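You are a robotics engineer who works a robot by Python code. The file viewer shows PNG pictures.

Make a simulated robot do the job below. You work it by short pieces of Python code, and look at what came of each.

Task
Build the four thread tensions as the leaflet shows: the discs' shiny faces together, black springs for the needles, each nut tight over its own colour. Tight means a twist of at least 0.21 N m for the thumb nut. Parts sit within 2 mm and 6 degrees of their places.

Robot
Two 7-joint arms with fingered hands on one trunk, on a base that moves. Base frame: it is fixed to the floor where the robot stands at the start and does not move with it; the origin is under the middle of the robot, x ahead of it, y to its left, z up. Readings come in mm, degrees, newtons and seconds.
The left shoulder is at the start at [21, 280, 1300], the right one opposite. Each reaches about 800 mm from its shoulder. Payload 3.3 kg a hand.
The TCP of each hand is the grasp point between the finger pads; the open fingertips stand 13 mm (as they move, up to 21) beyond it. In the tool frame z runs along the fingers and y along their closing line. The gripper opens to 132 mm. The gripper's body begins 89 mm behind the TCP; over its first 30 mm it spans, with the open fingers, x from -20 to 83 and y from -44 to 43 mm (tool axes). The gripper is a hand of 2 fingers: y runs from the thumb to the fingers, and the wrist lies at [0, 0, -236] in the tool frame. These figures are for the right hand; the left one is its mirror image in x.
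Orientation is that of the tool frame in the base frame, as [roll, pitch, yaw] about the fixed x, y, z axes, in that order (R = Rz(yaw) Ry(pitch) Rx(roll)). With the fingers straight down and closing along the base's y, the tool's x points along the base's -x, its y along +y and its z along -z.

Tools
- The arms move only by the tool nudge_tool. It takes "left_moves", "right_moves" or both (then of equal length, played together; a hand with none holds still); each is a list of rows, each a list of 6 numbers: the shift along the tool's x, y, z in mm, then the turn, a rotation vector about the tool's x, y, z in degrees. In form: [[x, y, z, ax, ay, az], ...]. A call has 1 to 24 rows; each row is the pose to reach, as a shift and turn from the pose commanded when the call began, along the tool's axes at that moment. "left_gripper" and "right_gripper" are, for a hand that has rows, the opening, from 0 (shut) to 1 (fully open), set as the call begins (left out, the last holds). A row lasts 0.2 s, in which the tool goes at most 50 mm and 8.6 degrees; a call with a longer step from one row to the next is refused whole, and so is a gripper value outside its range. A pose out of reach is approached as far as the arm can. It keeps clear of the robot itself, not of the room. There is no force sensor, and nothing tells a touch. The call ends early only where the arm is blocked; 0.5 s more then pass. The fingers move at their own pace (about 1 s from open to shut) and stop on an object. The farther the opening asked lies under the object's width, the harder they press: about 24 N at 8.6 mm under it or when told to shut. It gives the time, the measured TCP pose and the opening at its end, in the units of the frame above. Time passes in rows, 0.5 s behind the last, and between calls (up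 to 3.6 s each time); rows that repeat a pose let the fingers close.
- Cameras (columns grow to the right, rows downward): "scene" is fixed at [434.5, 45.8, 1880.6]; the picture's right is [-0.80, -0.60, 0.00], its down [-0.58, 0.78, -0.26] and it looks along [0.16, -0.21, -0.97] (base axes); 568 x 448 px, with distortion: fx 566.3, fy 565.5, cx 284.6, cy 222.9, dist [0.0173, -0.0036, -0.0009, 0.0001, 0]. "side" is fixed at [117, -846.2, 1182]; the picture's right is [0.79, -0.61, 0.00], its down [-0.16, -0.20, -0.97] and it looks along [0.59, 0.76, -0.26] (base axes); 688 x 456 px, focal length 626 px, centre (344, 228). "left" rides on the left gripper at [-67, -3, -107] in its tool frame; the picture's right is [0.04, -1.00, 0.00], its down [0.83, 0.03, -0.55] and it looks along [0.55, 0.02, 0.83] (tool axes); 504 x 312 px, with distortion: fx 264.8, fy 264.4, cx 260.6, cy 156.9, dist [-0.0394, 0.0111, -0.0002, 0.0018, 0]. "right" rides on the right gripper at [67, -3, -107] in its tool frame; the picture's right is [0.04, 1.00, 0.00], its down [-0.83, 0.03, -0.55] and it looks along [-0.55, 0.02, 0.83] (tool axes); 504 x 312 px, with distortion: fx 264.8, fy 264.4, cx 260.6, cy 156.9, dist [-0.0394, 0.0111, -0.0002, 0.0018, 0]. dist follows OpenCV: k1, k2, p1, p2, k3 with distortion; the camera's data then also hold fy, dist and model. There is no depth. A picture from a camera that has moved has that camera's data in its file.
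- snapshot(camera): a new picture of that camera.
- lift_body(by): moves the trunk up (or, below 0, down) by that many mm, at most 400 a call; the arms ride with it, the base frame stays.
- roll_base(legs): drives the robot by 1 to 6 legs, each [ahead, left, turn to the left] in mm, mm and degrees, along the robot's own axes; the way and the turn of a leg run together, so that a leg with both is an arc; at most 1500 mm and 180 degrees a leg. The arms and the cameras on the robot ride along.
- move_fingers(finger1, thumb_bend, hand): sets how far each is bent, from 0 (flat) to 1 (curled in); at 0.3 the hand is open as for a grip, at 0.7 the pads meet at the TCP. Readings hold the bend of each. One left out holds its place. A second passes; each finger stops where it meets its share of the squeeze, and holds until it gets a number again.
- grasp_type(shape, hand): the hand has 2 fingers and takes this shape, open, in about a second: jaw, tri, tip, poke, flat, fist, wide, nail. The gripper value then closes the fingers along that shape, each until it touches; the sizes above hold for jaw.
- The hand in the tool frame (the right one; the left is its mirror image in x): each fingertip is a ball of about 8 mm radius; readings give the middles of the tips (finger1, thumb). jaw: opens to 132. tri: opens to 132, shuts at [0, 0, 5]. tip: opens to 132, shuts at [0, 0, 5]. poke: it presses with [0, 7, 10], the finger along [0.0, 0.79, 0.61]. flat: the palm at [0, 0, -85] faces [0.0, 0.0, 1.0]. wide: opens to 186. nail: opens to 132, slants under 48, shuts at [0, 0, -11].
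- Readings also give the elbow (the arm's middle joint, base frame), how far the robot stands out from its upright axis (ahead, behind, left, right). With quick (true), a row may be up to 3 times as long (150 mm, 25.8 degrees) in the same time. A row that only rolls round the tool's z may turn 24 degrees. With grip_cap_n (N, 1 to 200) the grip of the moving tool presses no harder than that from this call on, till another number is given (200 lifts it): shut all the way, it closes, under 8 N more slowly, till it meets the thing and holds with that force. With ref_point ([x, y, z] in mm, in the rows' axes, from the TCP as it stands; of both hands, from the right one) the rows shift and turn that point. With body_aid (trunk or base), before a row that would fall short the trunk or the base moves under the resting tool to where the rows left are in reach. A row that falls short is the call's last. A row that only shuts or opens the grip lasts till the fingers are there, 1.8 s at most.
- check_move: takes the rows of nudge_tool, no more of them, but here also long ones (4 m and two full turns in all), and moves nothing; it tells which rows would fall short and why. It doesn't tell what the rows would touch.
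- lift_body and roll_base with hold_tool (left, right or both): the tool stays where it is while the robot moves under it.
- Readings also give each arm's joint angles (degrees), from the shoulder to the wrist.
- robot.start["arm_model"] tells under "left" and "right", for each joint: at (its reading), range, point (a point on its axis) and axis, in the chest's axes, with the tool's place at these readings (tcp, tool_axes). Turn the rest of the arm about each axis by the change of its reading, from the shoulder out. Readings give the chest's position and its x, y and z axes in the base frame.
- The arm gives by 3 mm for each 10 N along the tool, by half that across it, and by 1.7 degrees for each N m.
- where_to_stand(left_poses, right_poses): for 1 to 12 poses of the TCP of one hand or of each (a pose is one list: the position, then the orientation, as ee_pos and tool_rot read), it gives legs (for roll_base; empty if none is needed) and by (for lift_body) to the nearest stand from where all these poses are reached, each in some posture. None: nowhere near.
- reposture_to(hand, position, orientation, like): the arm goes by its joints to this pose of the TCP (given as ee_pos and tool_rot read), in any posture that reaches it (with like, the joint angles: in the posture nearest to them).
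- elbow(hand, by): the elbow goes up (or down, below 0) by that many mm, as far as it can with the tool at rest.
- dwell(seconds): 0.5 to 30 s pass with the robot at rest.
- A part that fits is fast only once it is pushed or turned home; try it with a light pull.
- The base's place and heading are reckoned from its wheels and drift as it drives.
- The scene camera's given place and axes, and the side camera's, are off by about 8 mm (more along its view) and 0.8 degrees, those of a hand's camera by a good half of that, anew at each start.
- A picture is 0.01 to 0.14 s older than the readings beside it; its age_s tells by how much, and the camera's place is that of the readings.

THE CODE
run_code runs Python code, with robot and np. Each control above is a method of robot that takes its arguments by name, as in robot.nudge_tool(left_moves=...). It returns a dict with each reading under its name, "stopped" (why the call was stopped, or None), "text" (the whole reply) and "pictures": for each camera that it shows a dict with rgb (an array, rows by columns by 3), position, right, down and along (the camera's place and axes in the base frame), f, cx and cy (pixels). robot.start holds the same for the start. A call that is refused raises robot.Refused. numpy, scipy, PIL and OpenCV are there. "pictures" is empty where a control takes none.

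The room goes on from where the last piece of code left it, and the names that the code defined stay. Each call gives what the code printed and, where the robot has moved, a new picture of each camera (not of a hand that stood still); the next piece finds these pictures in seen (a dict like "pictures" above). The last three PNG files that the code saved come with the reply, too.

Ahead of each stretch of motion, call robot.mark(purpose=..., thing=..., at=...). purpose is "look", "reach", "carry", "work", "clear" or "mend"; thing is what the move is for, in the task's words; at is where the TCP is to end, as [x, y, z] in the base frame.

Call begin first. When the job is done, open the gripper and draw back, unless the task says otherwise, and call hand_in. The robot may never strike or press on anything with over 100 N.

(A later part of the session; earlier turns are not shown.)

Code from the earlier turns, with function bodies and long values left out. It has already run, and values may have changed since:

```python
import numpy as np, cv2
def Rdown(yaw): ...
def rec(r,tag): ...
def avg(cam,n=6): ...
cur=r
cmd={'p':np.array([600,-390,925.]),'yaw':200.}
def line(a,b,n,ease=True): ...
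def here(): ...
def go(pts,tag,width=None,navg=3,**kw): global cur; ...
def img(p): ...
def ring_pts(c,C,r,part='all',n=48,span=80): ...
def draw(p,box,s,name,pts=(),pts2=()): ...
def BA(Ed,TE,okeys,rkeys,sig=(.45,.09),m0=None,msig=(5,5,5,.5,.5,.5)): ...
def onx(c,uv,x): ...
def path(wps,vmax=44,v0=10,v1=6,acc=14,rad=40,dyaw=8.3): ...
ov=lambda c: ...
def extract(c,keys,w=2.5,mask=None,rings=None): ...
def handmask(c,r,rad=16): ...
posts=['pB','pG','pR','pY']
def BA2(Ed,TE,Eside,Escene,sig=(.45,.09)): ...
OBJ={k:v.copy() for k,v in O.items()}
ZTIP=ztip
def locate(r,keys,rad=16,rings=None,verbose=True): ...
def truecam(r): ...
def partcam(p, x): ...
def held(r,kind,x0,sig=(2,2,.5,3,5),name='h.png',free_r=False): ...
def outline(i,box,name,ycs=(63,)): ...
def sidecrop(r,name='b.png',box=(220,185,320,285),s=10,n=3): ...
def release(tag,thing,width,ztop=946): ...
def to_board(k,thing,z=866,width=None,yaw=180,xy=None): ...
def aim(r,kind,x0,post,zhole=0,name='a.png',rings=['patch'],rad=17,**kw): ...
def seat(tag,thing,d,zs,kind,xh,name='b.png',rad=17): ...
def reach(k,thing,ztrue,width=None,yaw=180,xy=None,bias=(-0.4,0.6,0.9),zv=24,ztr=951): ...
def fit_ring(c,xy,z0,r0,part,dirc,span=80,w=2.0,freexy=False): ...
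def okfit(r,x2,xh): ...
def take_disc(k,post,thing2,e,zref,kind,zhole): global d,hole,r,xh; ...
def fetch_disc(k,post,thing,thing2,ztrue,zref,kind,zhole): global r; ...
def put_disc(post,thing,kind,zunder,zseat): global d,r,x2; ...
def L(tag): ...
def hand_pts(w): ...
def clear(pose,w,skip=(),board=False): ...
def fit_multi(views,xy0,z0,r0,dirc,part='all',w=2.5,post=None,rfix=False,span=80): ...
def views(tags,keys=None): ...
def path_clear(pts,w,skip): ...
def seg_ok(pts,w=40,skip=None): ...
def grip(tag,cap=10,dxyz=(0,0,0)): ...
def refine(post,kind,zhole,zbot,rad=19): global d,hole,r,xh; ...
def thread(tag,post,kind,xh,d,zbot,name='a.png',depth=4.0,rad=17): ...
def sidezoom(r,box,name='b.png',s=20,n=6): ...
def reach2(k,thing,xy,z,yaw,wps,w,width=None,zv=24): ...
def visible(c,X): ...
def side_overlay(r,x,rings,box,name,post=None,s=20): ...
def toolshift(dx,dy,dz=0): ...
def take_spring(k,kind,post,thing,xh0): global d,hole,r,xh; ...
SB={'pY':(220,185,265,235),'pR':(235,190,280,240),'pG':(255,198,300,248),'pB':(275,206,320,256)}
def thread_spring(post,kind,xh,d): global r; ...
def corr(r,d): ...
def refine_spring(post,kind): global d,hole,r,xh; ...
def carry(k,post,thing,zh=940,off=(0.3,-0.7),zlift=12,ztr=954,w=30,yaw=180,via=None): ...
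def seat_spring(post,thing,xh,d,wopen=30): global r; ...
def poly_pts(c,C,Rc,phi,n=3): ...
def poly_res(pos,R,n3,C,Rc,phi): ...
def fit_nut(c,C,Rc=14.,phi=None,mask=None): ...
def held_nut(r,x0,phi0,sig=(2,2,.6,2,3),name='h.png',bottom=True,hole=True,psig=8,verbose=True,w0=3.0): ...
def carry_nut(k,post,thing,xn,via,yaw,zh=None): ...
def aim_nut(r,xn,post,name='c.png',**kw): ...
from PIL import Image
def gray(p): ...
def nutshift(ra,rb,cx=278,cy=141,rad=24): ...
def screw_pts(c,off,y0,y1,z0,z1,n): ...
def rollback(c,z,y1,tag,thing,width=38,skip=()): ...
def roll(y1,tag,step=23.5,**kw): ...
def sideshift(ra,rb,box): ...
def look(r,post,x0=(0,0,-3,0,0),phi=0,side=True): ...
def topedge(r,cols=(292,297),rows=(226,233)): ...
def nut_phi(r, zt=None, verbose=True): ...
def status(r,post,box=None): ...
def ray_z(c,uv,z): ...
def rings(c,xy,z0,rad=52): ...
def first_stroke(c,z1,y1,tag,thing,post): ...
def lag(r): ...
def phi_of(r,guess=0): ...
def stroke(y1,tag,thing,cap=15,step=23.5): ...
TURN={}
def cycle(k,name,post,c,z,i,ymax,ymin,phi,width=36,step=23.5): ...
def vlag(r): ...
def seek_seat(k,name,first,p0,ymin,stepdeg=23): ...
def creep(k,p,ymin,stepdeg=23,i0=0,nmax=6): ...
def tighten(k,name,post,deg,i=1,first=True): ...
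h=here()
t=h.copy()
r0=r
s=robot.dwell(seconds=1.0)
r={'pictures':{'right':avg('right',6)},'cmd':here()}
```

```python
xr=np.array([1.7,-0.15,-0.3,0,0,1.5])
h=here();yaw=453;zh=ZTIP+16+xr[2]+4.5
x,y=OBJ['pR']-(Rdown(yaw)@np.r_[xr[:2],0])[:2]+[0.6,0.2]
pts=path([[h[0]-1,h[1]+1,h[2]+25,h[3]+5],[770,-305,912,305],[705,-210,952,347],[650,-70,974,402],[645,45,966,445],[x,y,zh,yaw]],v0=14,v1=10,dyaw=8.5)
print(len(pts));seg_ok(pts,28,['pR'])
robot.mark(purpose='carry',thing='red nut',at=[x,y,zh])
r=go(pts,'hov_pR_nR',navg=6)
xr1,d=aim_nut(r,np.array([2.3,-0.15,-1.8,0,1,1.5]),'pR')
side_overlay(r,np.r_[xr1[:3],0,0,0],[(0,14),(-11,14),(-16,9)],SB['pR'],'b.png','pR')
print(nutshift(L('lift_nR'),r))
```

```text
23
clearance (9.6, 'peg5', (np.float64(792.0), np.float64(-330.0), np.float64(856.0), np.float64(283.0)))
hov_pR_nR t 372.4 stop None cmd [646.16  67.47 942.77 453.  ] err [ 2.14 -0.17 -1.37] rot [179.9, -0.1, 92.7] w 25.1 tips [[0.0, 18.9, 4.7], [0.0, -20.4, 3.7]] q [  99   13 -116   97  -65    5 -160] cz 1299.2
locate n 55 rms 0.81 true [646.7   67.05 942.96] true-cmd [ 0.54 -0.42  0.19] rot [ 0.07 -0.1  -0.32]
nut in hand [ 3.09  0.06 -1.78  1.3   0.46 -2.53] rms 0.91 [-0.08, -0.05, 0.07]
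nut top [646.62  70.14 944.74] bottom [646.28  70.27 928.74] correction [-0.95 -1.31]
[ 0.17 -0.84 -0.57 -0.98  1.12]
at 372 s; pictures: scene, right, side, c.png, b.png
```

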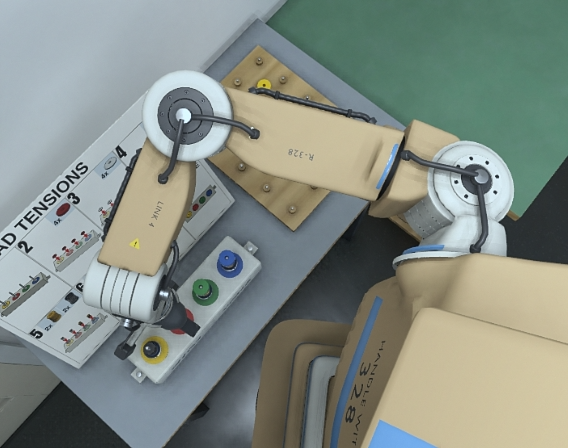

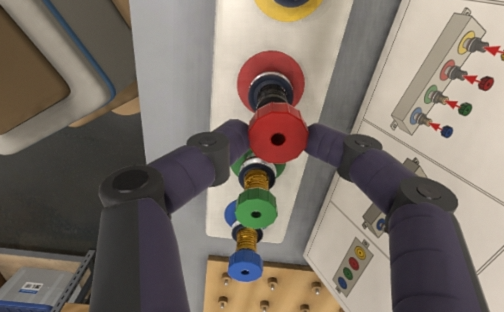

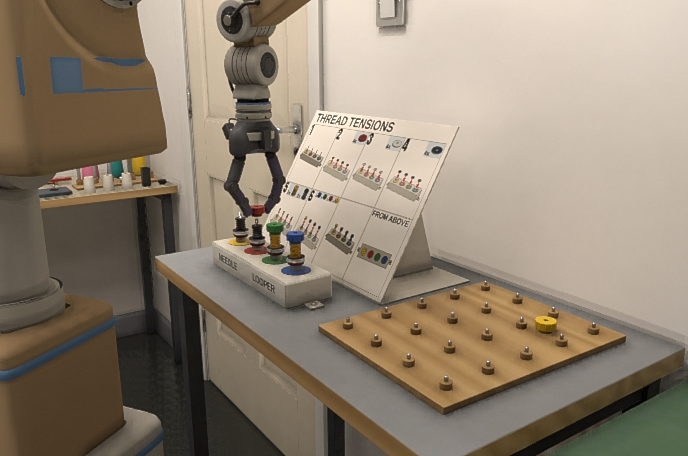

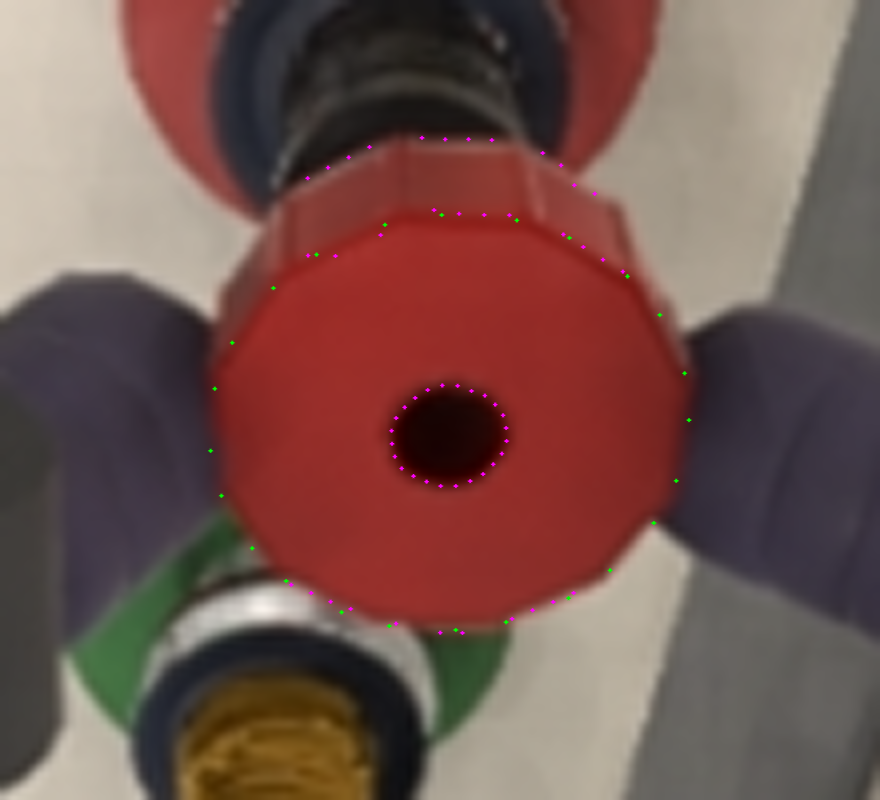

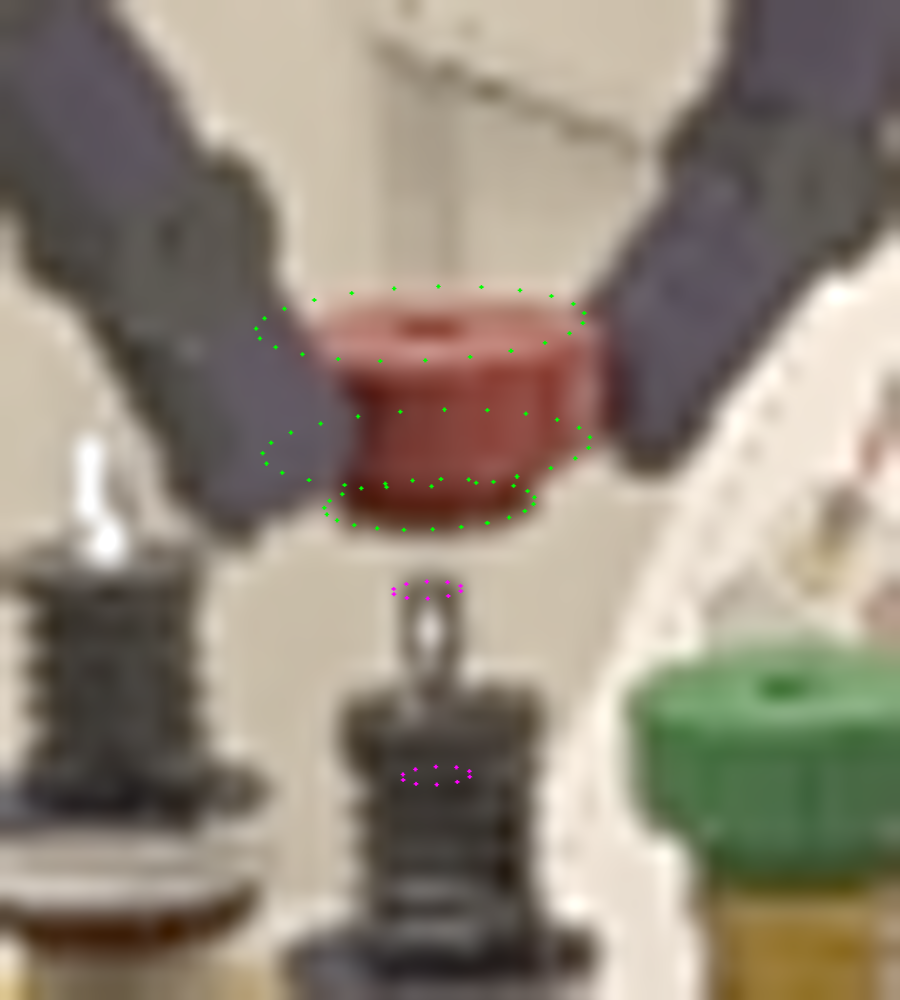

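```python
xr=np.array([2.7,0.06,-1.15,0,0.5,-2.5])
h=here();t=h.copy();t[:2]+=[-0.4,-0.9];t[2]=938.4
r=go(line(h,t,3),'tip_nR',navg=6)
tp,tR=locate(r,posts,rings=['patch'],rad=20)
print('nut',tp+tR@xr[:3],'post',OBJ['pR'],nutshift(L('hov_pR_nR'),r))
side_overlay(r,xr,[(0,14),(-11,14),(-16,9)],SB['pR'],'b.png','pR')
c=truecam(r)
draw(r['pictures']['right'],(202,0,342,290),4,'c.png',[ring_pts(c,np.r_[OBJ[k],z],rad,n=30)[0] for k,z,rad in (('pR',910.5,10),('pG',927.3,3.27),('pB',927.3,3.27),('pG',927.3,13.8),('pB',927.3,13.8))],[e[4] for e in r['E']])
```

```text
tip_nR t 373.2 stop None cmd [645.76  66.57 938.4  453.  ] err [ 0.44  0.43 -0.7 ] rot [179.9, 0.0, 92.7] w 25.1 tips [[0.0, 18.9, 4.7], [0.0, -20.4, 3.7]] q [  98   13 -116   97  -65    5 -160] cz 1299.2
locate n 54 rms 0.72 true [645.06  66.77 939.03] true-cmd [-0.7   0.2   0.63] rot [-0.05 -0.03 -0.35]
nut [644.99  69.47 940.17] post [645.32  68.96] [ 0.08  0.12 -2.39  0.58  1.02]
at 373 s; pictures: scene, right, side, b.png, c.png
```

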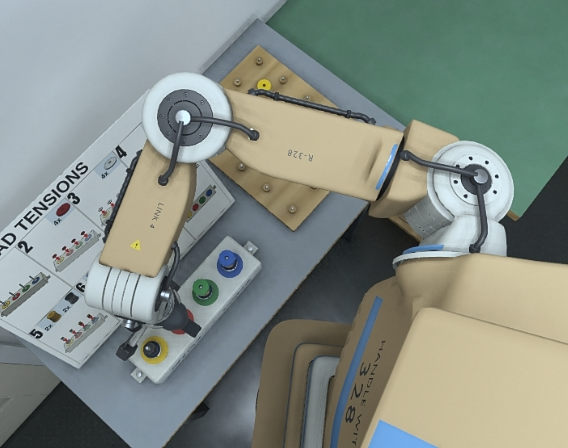

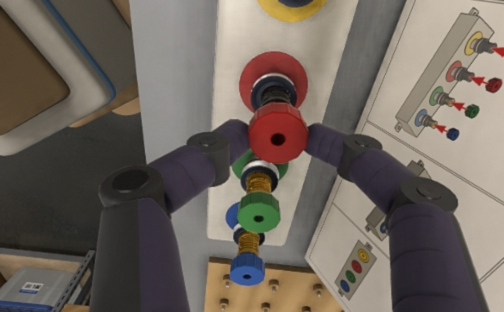

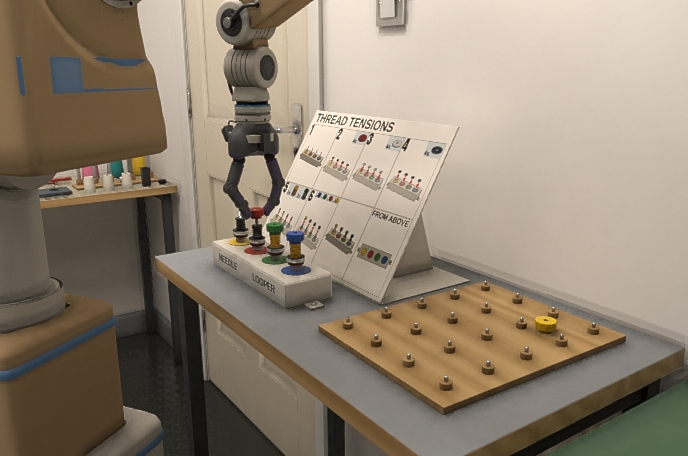

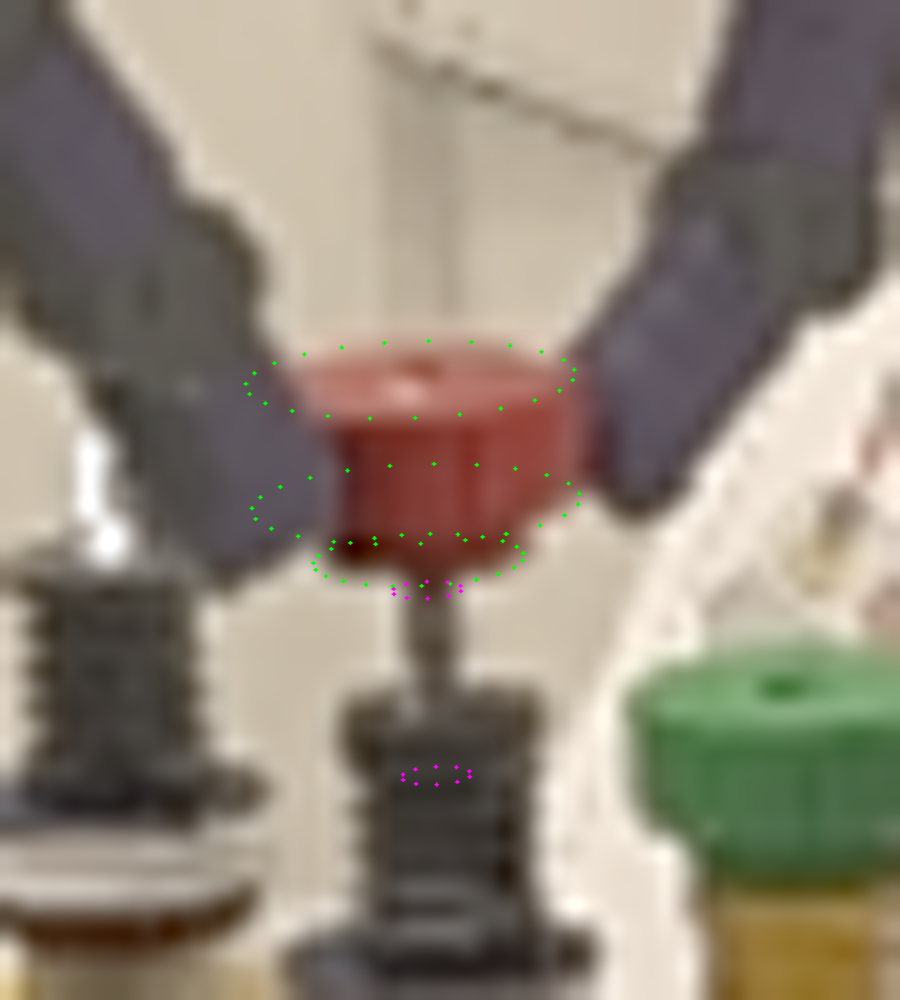

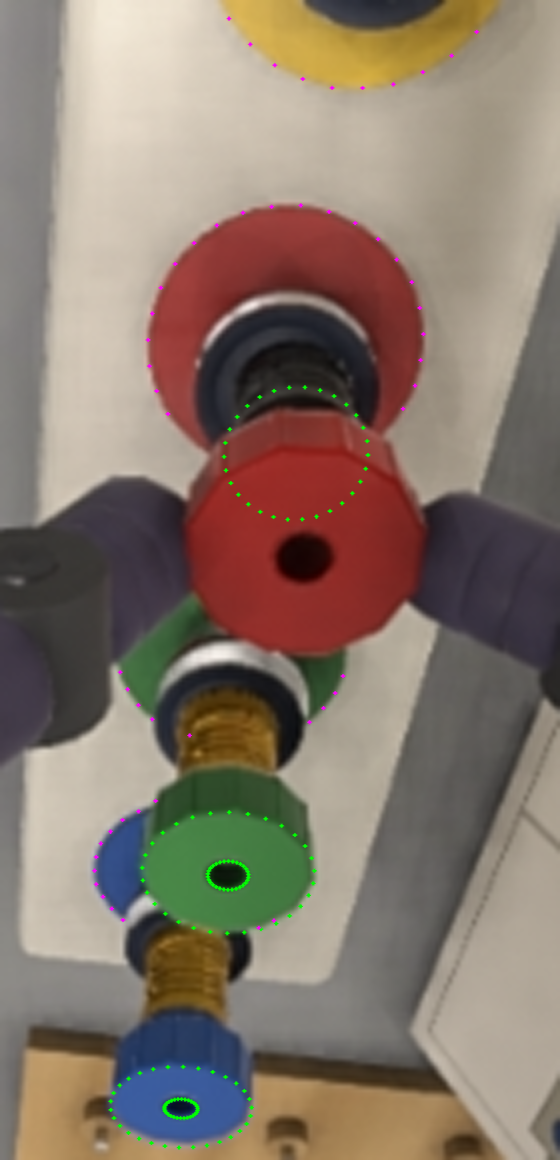

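```python
h=here();t=h.copy();t[:2]+=[0.15,-0.25];t[2]=933.2
robot.mark(purpose='carry',thing='red nut down to the thread of the red post',at=list(t[:3]))
r=go(line(h,t,4),'on1_nR',navg=6)
tp,tR=locate(r,posts,rings=['patch'],rad=20)
sh=nutshift(L('tip_nR'),r,cy=136);print('nut',tp+tR@xr[:3],'post',OBJ['pR'],sh)
if abs(sh[1])<1.2 and r['true'][0][2]-t[2]<1.3:
    h=here();t=h.copy();t[2]=928.3
    r=go(line(h,t,4),'on_nR',navg=6)
    tp,tR=locate(r,posts,rings=['patch'],rad=20)
    print('nut',tp+tR@xr[:3],'post',OBJ['pR'],nutshift(L('tip_nR'),r,cy=136))
side_overlay(r,xr,[(0,14),(-11,14),(-16,9)],SB['pR'],'b.png','pR')
draw(r['pictures']['right'],(222,85,332,185),8,'c.png')
```

```text
on1_nR t 374.3 stop None cmd [645.91  66.32 933.2  453.  ] err [1.19 0.08 0.  ] rot [179.9, -0.1, 92.7] w 25.1 tips [[0.0, 18.9, 4.7], [0.0, -20.4, 3.7]] q [  98   13 -116   96  -65    4 -160] cz 1299.2
locate n 50 rms 0.53 true [645.41  66.8  934.35] true-cmd [-0.5   0.48  1.15] rot [ 0.05 -0.1  -0.35]
nut [645.34  69.49 935.5 ] post [645.32  68.96] [-0.    0.01  0.03  0.04  1.01]
on_nR t 375.2 stop None cmd [645.91  66.32 928.3  453.  ] err [-0.31 -1.12 -0.2 ] rot [179.9, -0.1, 92.7] w 25.1 tips [[0.0, 18.9, 4.7], [0.0, -20.4, 3.7]] q [  97   13 -116   96  -64    4 -160] cz 1299.3
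locate n 54 rms 0.64 true [644.98  65.92 930.16] true-cmd [-0.93 -0.4   1.86] rot [-0.   -0.06 -0.33]
nut [644.92  68.62 931.31] post [645.32  68.96] [ 0.59 -0.26 -0.01 -0.05  1.01]
at 375 s; pictures: scene, right, side, b.png, c.png
```

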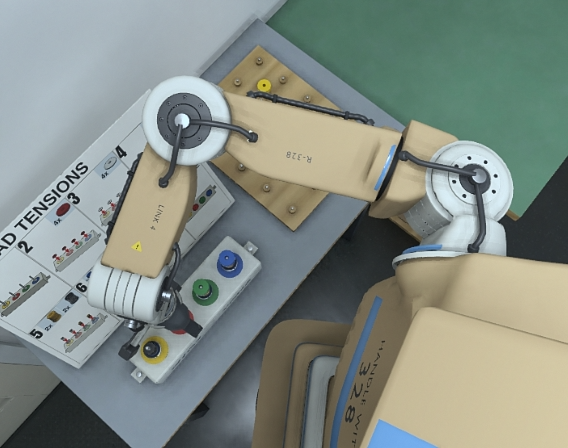

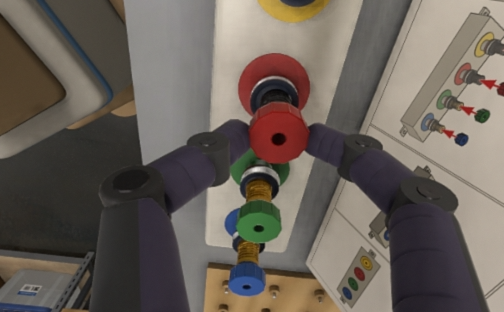

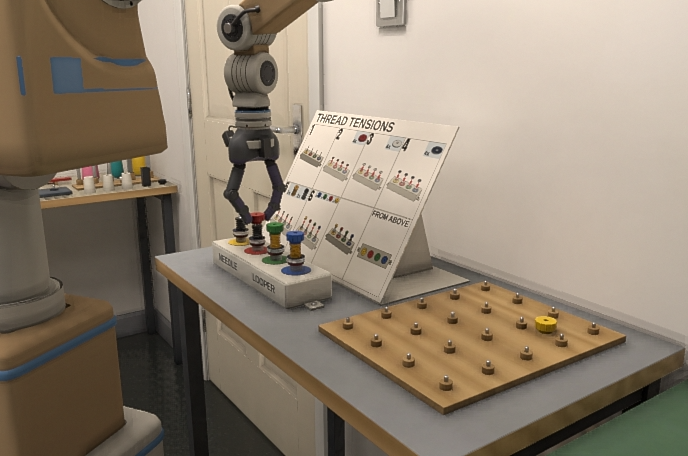

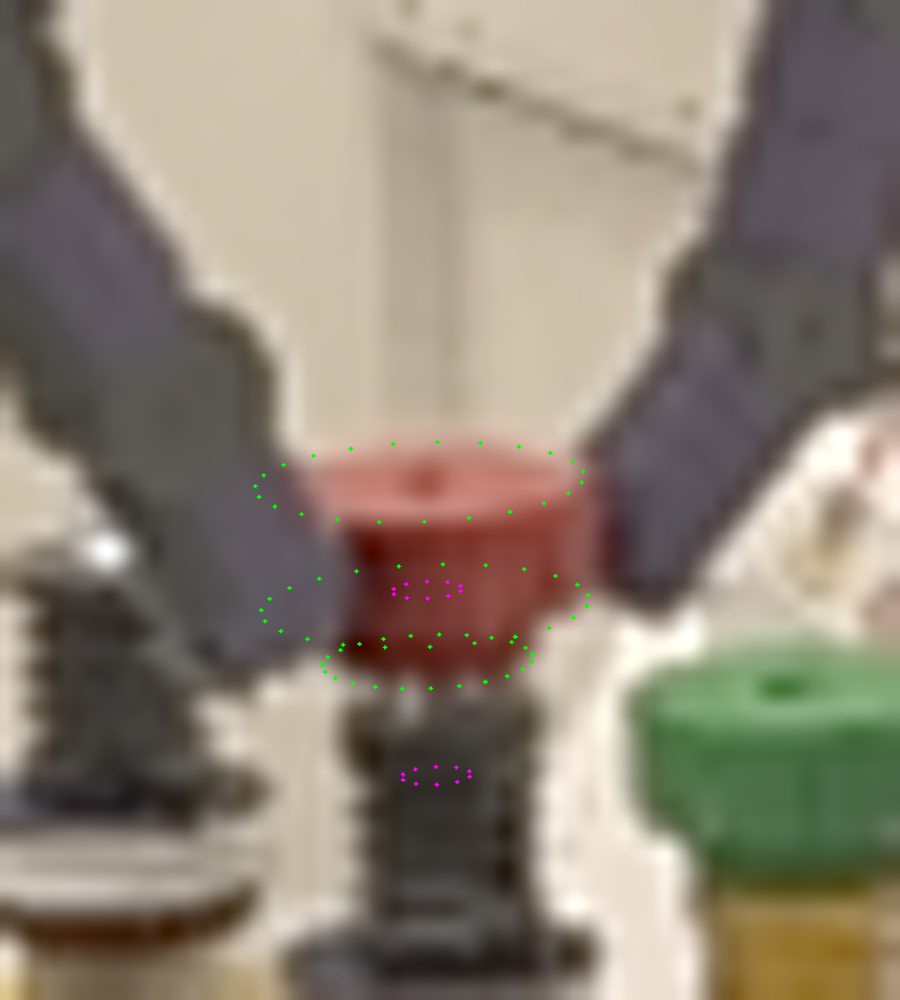

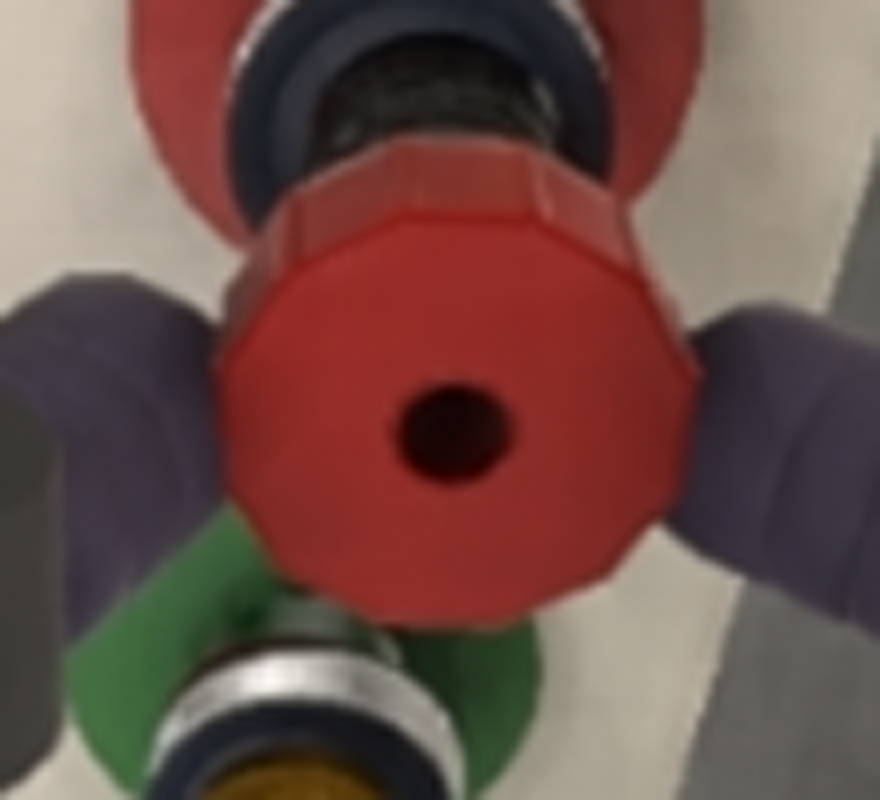

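```python
def first_stroke_ref(c,off,z1,y1,tag,thing,post,step=23.5):
    global cur
    h=here();y0=h[3];R0=Rdown(y0);off3=np.r_[off,0]
    c0=h[:3]+R0@off3;c1=np.r_[c,z1]
    seq=[(c0+(c1-c0)*i/5,y0-8*i) for i in range(1,6)]
    n=int(np.ceil((y0-40-y1)/step));seq+=[(c1,y0-40+(y1-y0+40)*i/n) for i in range(1,n+1)]
    pts=[np.r_[cc-Rdown(yw)@off3,yw] for cc,yw in seq]
    seg_ok(pts,28,[post])
    rows=[[float(v) for v in np.r_[R0.T@(cc-c0),0,0,-(yw-y0)]] for cc,yw in seq]
    robot.mark(purpose='work',thing=thing,at=list(pts[-1][:3]))
    r=robot.nudge_tool(right_moves=rows,ref_point=[float(v) for v in off3])
    cmd['p']=pts[-1][:3].copy();cmd['yaw']=float(y1);r['cmd']=here();r['pictures']['right']=avg('right',5);rec(r,tag);cur=r
    print(tag,r['time_s'],r['stopped'],here(),np.array(r['right_ee_pos'])-cmd['p'],r['right_tool_rot'],r['right_width'],r['right_joint angles'])
    return r
cR=np.array([645.8,69.05])
try:
    r=first_stroke_ref(cR,[2.9,0.35],927.7,127,'nR_turn1','screw the red nut down','pR')
    status(r,'pR');print(nutshift(L('on_nR'),r,cy=136))
except robot.Refused as e: print('refused',e)
```

```text
clearance (11.3, 'pG', (np.float64(643.0), np.float64(69.0), np.float64(928.0), np.float64(362.0)))
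nR_turn1 379.3 None [647.27  66.52 927.7  127.  ] [ 0.23 -1.42 -1.3 ] [-179.9, 0.2, 126.7] 24.6 [91.1, 15.2, -106.5, 93.6, -73.7, -0.6, 161.3]
locate n 47 rms 0.52 true [647.28  65.38 928.19] true-cmd [ 0.01 -1.14  0.49] rot [-0.29 -0.02 -0.16]
phi (np.float64(11.5), np.float64(233.7), np.float64(250.5)) world 18.5 lag -0.3 w 24.6
[ 0.6  -0.97 -3.89 -0.9   1.07]
at 379 s; pictures: scene, right, side, b.png, c.png
```

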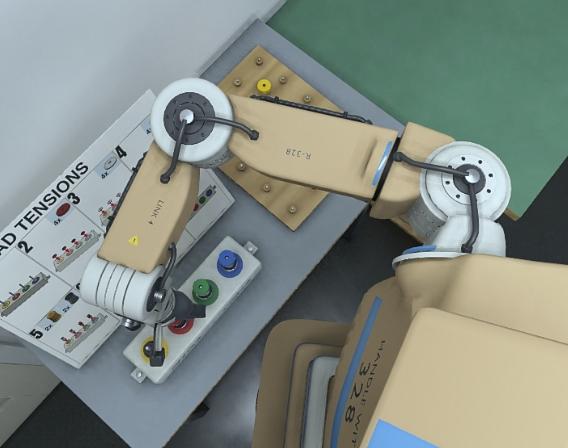

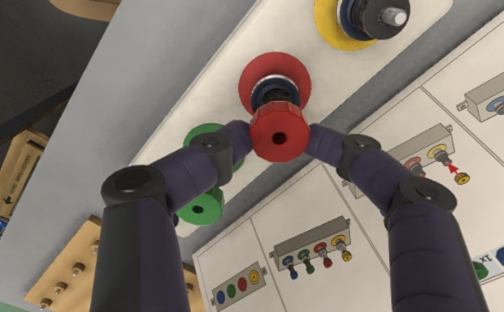

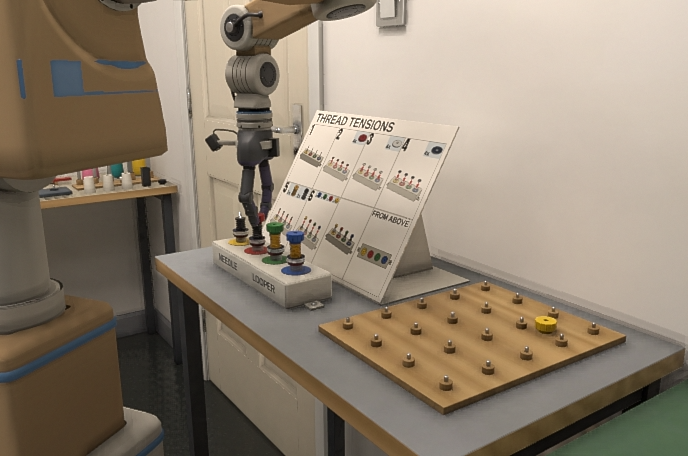

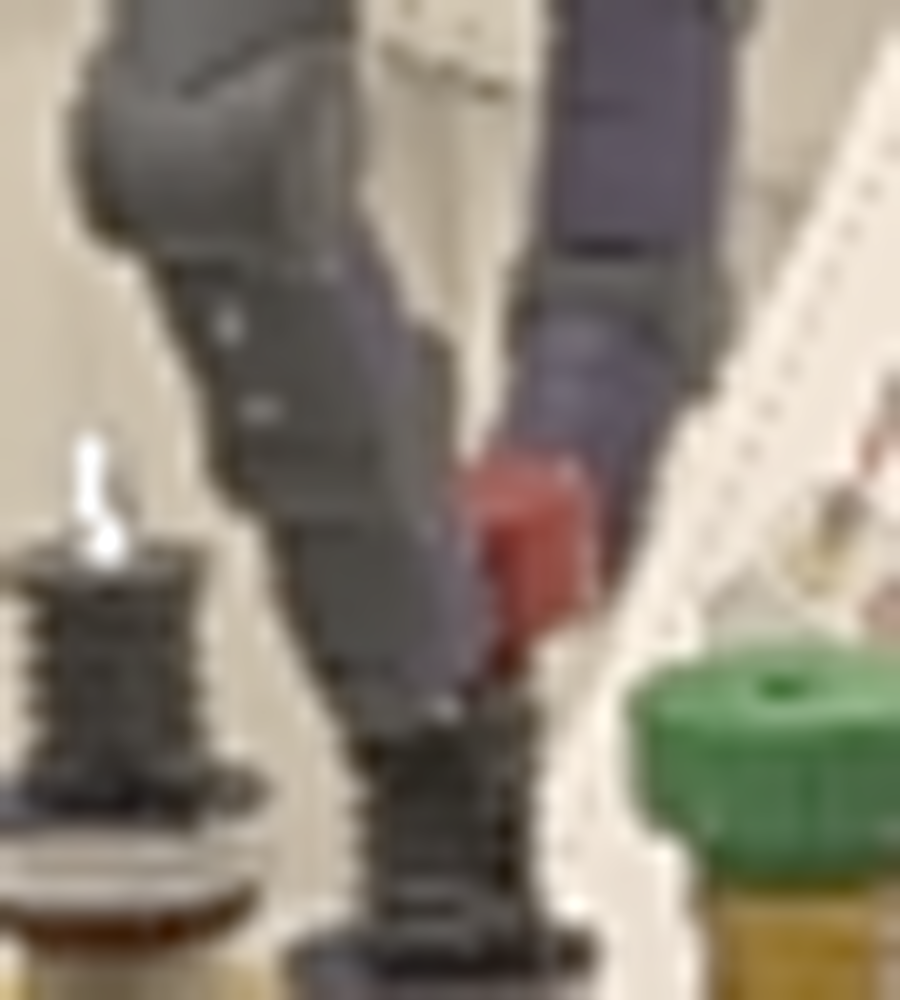

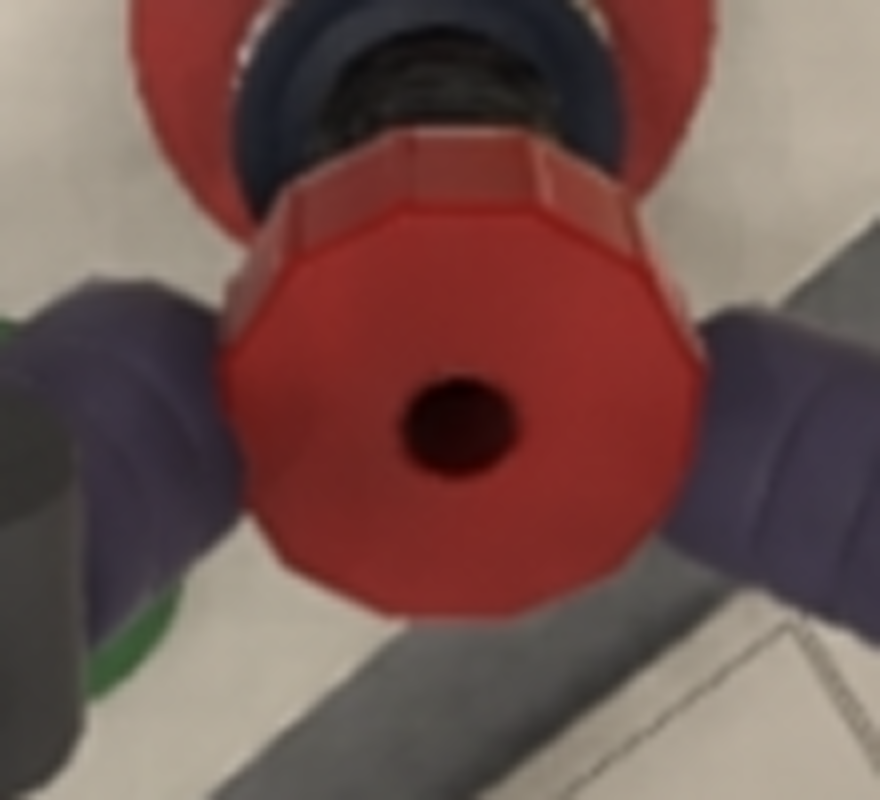

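```python
TURN['nR']=323
cR=np.array([645.95,69.15])
r,ph=cycle('nR','red nut','pR',cR,927.2,1,461,125,1.0)
assert lag(r)<0.25
r,ph=cycle('nR','red nut','pR',cR,926.3,2,461,125,ph)
assert lag(r)<0.25
status(r,'pR')
for tg in ['on_nR','nR_back1','nR_back2']: print(tg,L(tg)['pictures']['side']['f32'][209:218,254:260,1].mean(1))
```

```text
(8.4, 'pG')
every row is in reach
right fingertips at the last pose, as now bent (base frame): [[664.0, 72.0, 923.0], [628.0, 67.0, 923.0]]
nR_back1 t 383.8 stop None cmd [645.95  69.15 927.2  458.  ] err [-1.45  0.55 -0.8 ] rot [-180.0, 0.0, 98.3] w 36.1 tips [[0.0, 25.9, 4.9], [0.3, -27.3, 5.2]] q [ 107    6 -134   98  -46   11 -159] cz 1298.3
locate n 60 rms 0.75 true [644.28  69.53 927.43] true-cmd [-1.67  0.38  0.23] rot [-0.17  0.05  0.25]
nR_turn2 t 388.6 stop None cmd [645.95  69.15 927.2  125.  ] err [ 1.05 -0.25 -1.1 ] rot [-179.8, 0.0, 124.7] w 21.9 tips [[0.9, 18.1, 5.1], [-0.2, -18.5, 3.4]] q [  90   14 -106   92  -74   -1  163] cz 1299.9
locate n 39 rms 0.61 true [645.05  68.8  926.62] true-cmd [-0.9  -0.35 -0.58] rot [-0.25  0.18 -0.11]
== stroke 2 phi 1.75 -> -1.5 lag -0.3 total deg 659.25
(7.8, 'pG')
every row is in reach
right fingertips at the last pose, as now bent (base frame): [[664.0, 70.0, 921.0], [627.0, 68.0, 922.0]]
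nR_back2 t 392.9 stop None cmd [645.95  69.15 926.3  453.5 ] err [ 1.25 -1.05  0.1 ] rot [-180.0, 0.0, 93.3] w 37.2 tips [[0.1, 26.2, 4.9], [-0.1, -27.1, 5.1]] q [ 105    7 -132   97  -49   10 -155] cz 1299.4
locate n 62 rms 0.71 true [645.31  68.66 926.98] true-cmd [-0.64 -0.49  0.68] rot [-0.22  0.03 -0.09]
  (phi by fit)
nR_turn3 t 397.6 stop None cmd [645.95  69.15 926.3  125.  ] err [-0.25  0.15 -1.7 ] rot [-179.8, 0.3, 124.9] w 22.3 tips [[0.0, 18.7, 5.0], [0.2, -18.0, 3.9]] q [  91   14 -106   93  -74    0  163] cz 1295.6
locate n 40 rms 0.54 true [644.94  69.02 925.35] true-cmd [-1.01 -0.13 -0.95] rot [-0.41  0.06 -0.08]
== stroke 3 phi -0.8997124193919781 -> 4.0 lag -0.1 total deg 982.850287580608
locate n 40 rms 0.54 true [644.94  69.02 925.35] true-cmd [-1.01 -0.13 -0.95] rot [-0.41  0.06 -0.08]
phi (np.float64(4.0), np.float64(22.2), np.float64(106.7)) world 9.0 lag -0.1 w 22.3
on_nR [140.33 142.5  144.19 110.1   76.62  74.85  86.81  27.5   18.65]
nR_back1 [140.42 140.38 141.94 140.6   93.44  59.83  96.83  54.35  19.33]
nR_back2 [140.54 140.38 142.6  144.83 112.08  78.9   74.04  87.21  30.08]
at 398 s; pictures: scene, right, side, b.png, c.png
```

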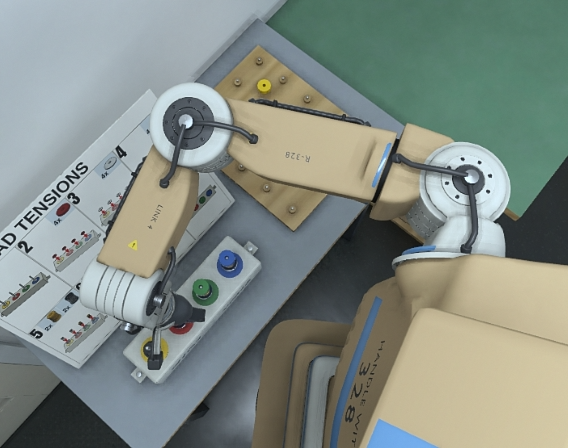

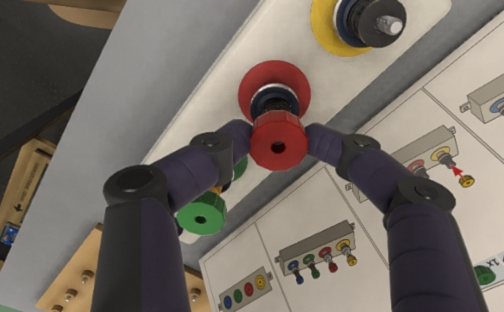

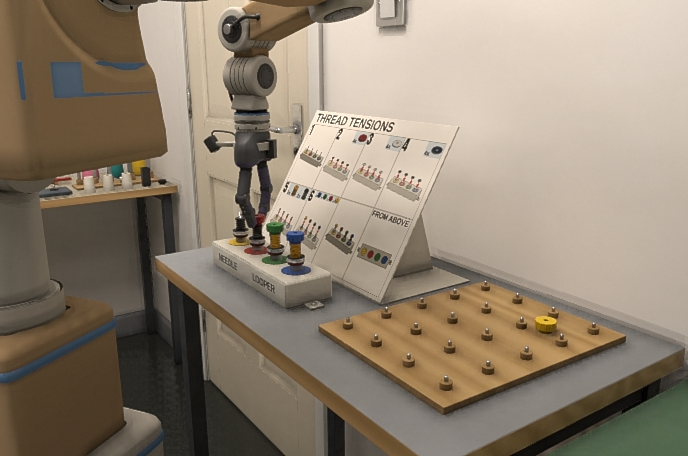

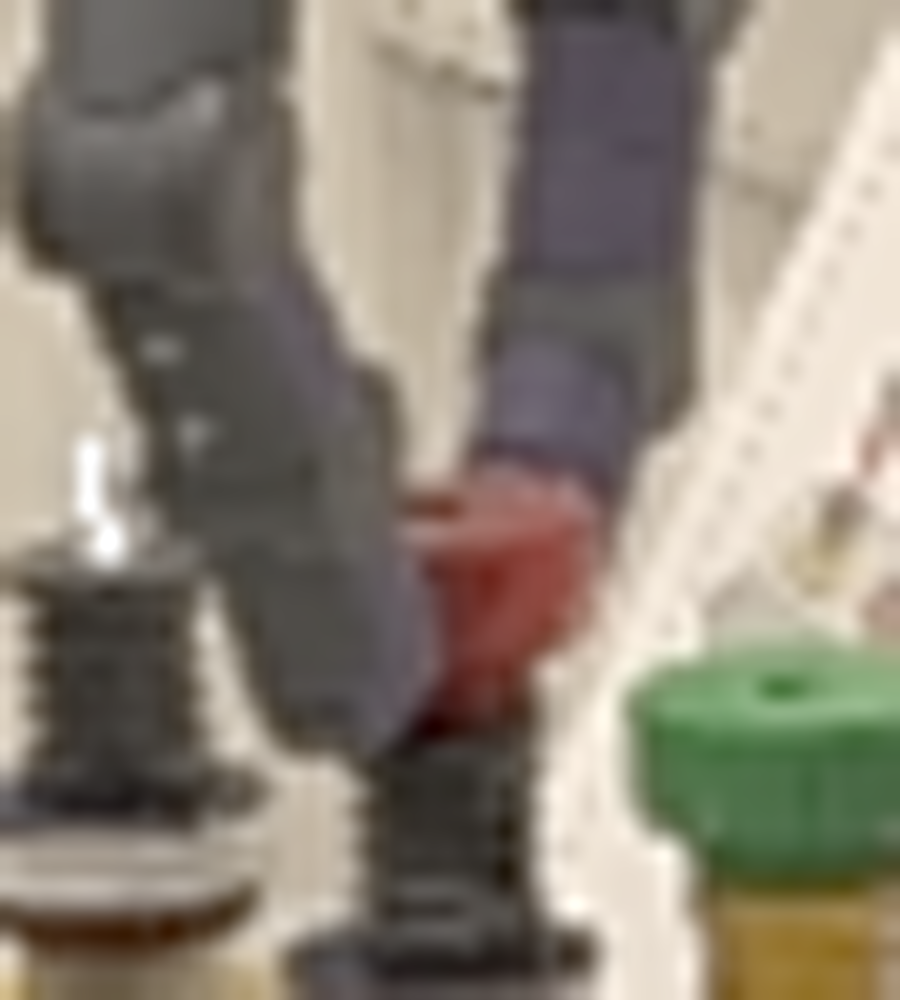

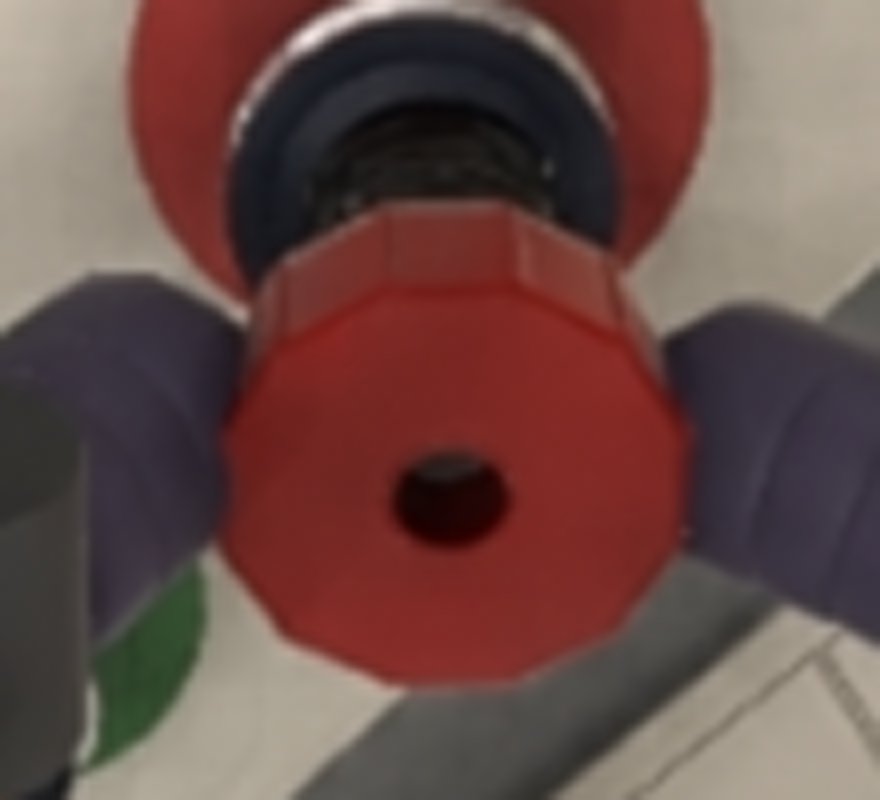

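```python
r,ph=cycle('nR','red nut','pR',cR,925.6,3,461,125,ph)
assert lag(r)<0.25
y0=here()[3]+ph-3;yb=y0+30*np.floor((440-y0)/30)
r=rollback(cR,925.0,yb,'nR_back4','red nut, new grip for the last stroke',width=36,skip=['pR'])
status(r,'pR');p0=phi_of(r)
for tg in ['nR_back3','nR_back4']: print(tg,L(tg)['pictures']['side']['f32'][209:218,254:260,1].mean(1))
first=1470-TURN['nR']
r=stroke(yb-first,'nR_last0','screw the red nut down to its seat')
p=phi_of(r,p0+3);slip=(p-p0+8)%30-8;TURN['nR']+=first-slip
print('== phi',p0,'->',p,'lag',lag(r),vlag(r),'total',TURN['nR'])
if (lag(r)+vlag(r))/2<0.25: r,p=creep('nR',p,140,stepdeg=16,nmax=5)
status(r,'pR')
```

```text
(7.4, 'pG')
every row is in reach
right fingertips at the last pose, as now bent (base frame): [[664.0, 72.0, 920.0], [628.0, 66.0, 921.0]]
nR_back3 t 402.1 stop None cmd [645.95  69.15 925.6  459.  ] err [0.15 0.65 0.6 ] rot [179.8, 0.3, 99.2] w 36.0 tips [[-0.3, 26.4, 4.4], [0.0, -26.2, 5.0]] q [ 107    6 -134   98  -46   11 -160] cz 1295.8
locate n 59 rms 0.49 true [645.1   69.61 925.78] true-cmd [-0.85  0.46  0.18] rot [-0.25 -0.23  0.21]
  (phi by fit)
nR_turn4 t 406.7 stop None cmd [645.95  69.15 925.6  125.  ] err [ 0.15  0.95 -0.9 ] rot [-179.9, -0.1, 124.9] w 24.3 tips [[0.6, 18.2, 4.1], [0.2, -18.8, 3.8]] q [  91   14 -107   93  -73   -1  163] cz 1296.7
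locate n 39 rms 0.82 true [645.09  69.21 924.57] true-cmd [-0.86  0.06 -1.03] rot [-0.03  0.16 -0.03]
== stroke 4 phi -2.6935172063552315 -> 7.5 lag -0.1 total deg 1306.6567703742528
(7.1, 'pG')
every row is in reach
right fingertips at the last pose, as now bent (base frame): [[664.0, 62.0, 921.0], [628.0, 76.0, 921.0]]
nR_back4 t 410.7 stop None cmd [645.95  69.15 925.   429.5 ] err [ 1.45 -0.35  0.6 ] rot [179.9, 0.2, 69.7] w 35.7 tips [[0.4, 26.7, 4.7], [0.2, -25.8, 4.4]] q [ 104    8 -130   97  -51   10 -132] cz 1297.1
locate n 61 rms 0.48 true [645.71  69.04 925.88] true-cmd [-0.24 -0.11  0.88] rot [-0.31 -0.01  0.12]
phi (np.float64(-2.25), np.float64(229.2), np.float64(249.1)) world 7.25 lag 0.2 w 35.7
  (phi by fit)
nR_back3 [141.02 141.23 140.94 143.83 142.58  91.83  56.54  96.    56.56]
nR_back4 [140.15 141.61 141.79 144.14 147.01 107.79  72.85  70.9   79.51]
nR_last0 t 413.8 stop None cmd [645.95  69.15 925.   266.16] err [ 1.25 -0.35 -0.4 ] rot [-180.0, 0.0, -93.8] w 20.7 tips [[-0.5, 18.5, 4.4], [0.5, -17.8, 5.1]] q [  93   14 -111   94  -70    1   23] cz 1295.5
  (phi by fit)
== phi 4.5639620649785115 -> 8.499967615355331 lag 0.04 0.28 total 1466.0639944496231
nR_last1 t 414.5 stop None cmd [645.95  69.15 925.   250.16] err [ 1.15 -0.45 -0.5 ] rot [179.9, -0.1, -109.9] w 20.7 tips [[0.2, 17.6, 5.3], [0.5, -17.8, 5.1]] q [  94   13 -112   94  -68    2   40] cz 1295.9
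  (phi by fit)
== phi 8.499967615355331 -> 10.831989346209177 lag -0.06 0.02 total 1479.7319727187694
nR_last2 t 415.8 stop None cmd [645.95  69.15 925.   234.16] err [ 1.15 -0.45 -0.2 ] rot [-180.0, -0.2, -125.4] w 20.7 tips [[0.2, 17.6, 5.3], [0.5, -17.8, 5.1]] q [  93   14 -110   93  -71    1   54] cz 1295.8
== phi 10.831989346209177 -> 9.75 lag 0.44 0.38 total 1496.8139620649786
locate n 34 rms 0.40 true [646.1   69.03 924.91] true-cmd [ 0.15 -0.12 -0.09] rot [-0.25  0.14  0.38]
phi (np.float64(9.75), np.float64(27.6), np.float64(103.1)) world 3.906770374252801 lag 0.44 w 20.7
at 416 s; pictures: scene, right, side, b.png, c.png
```

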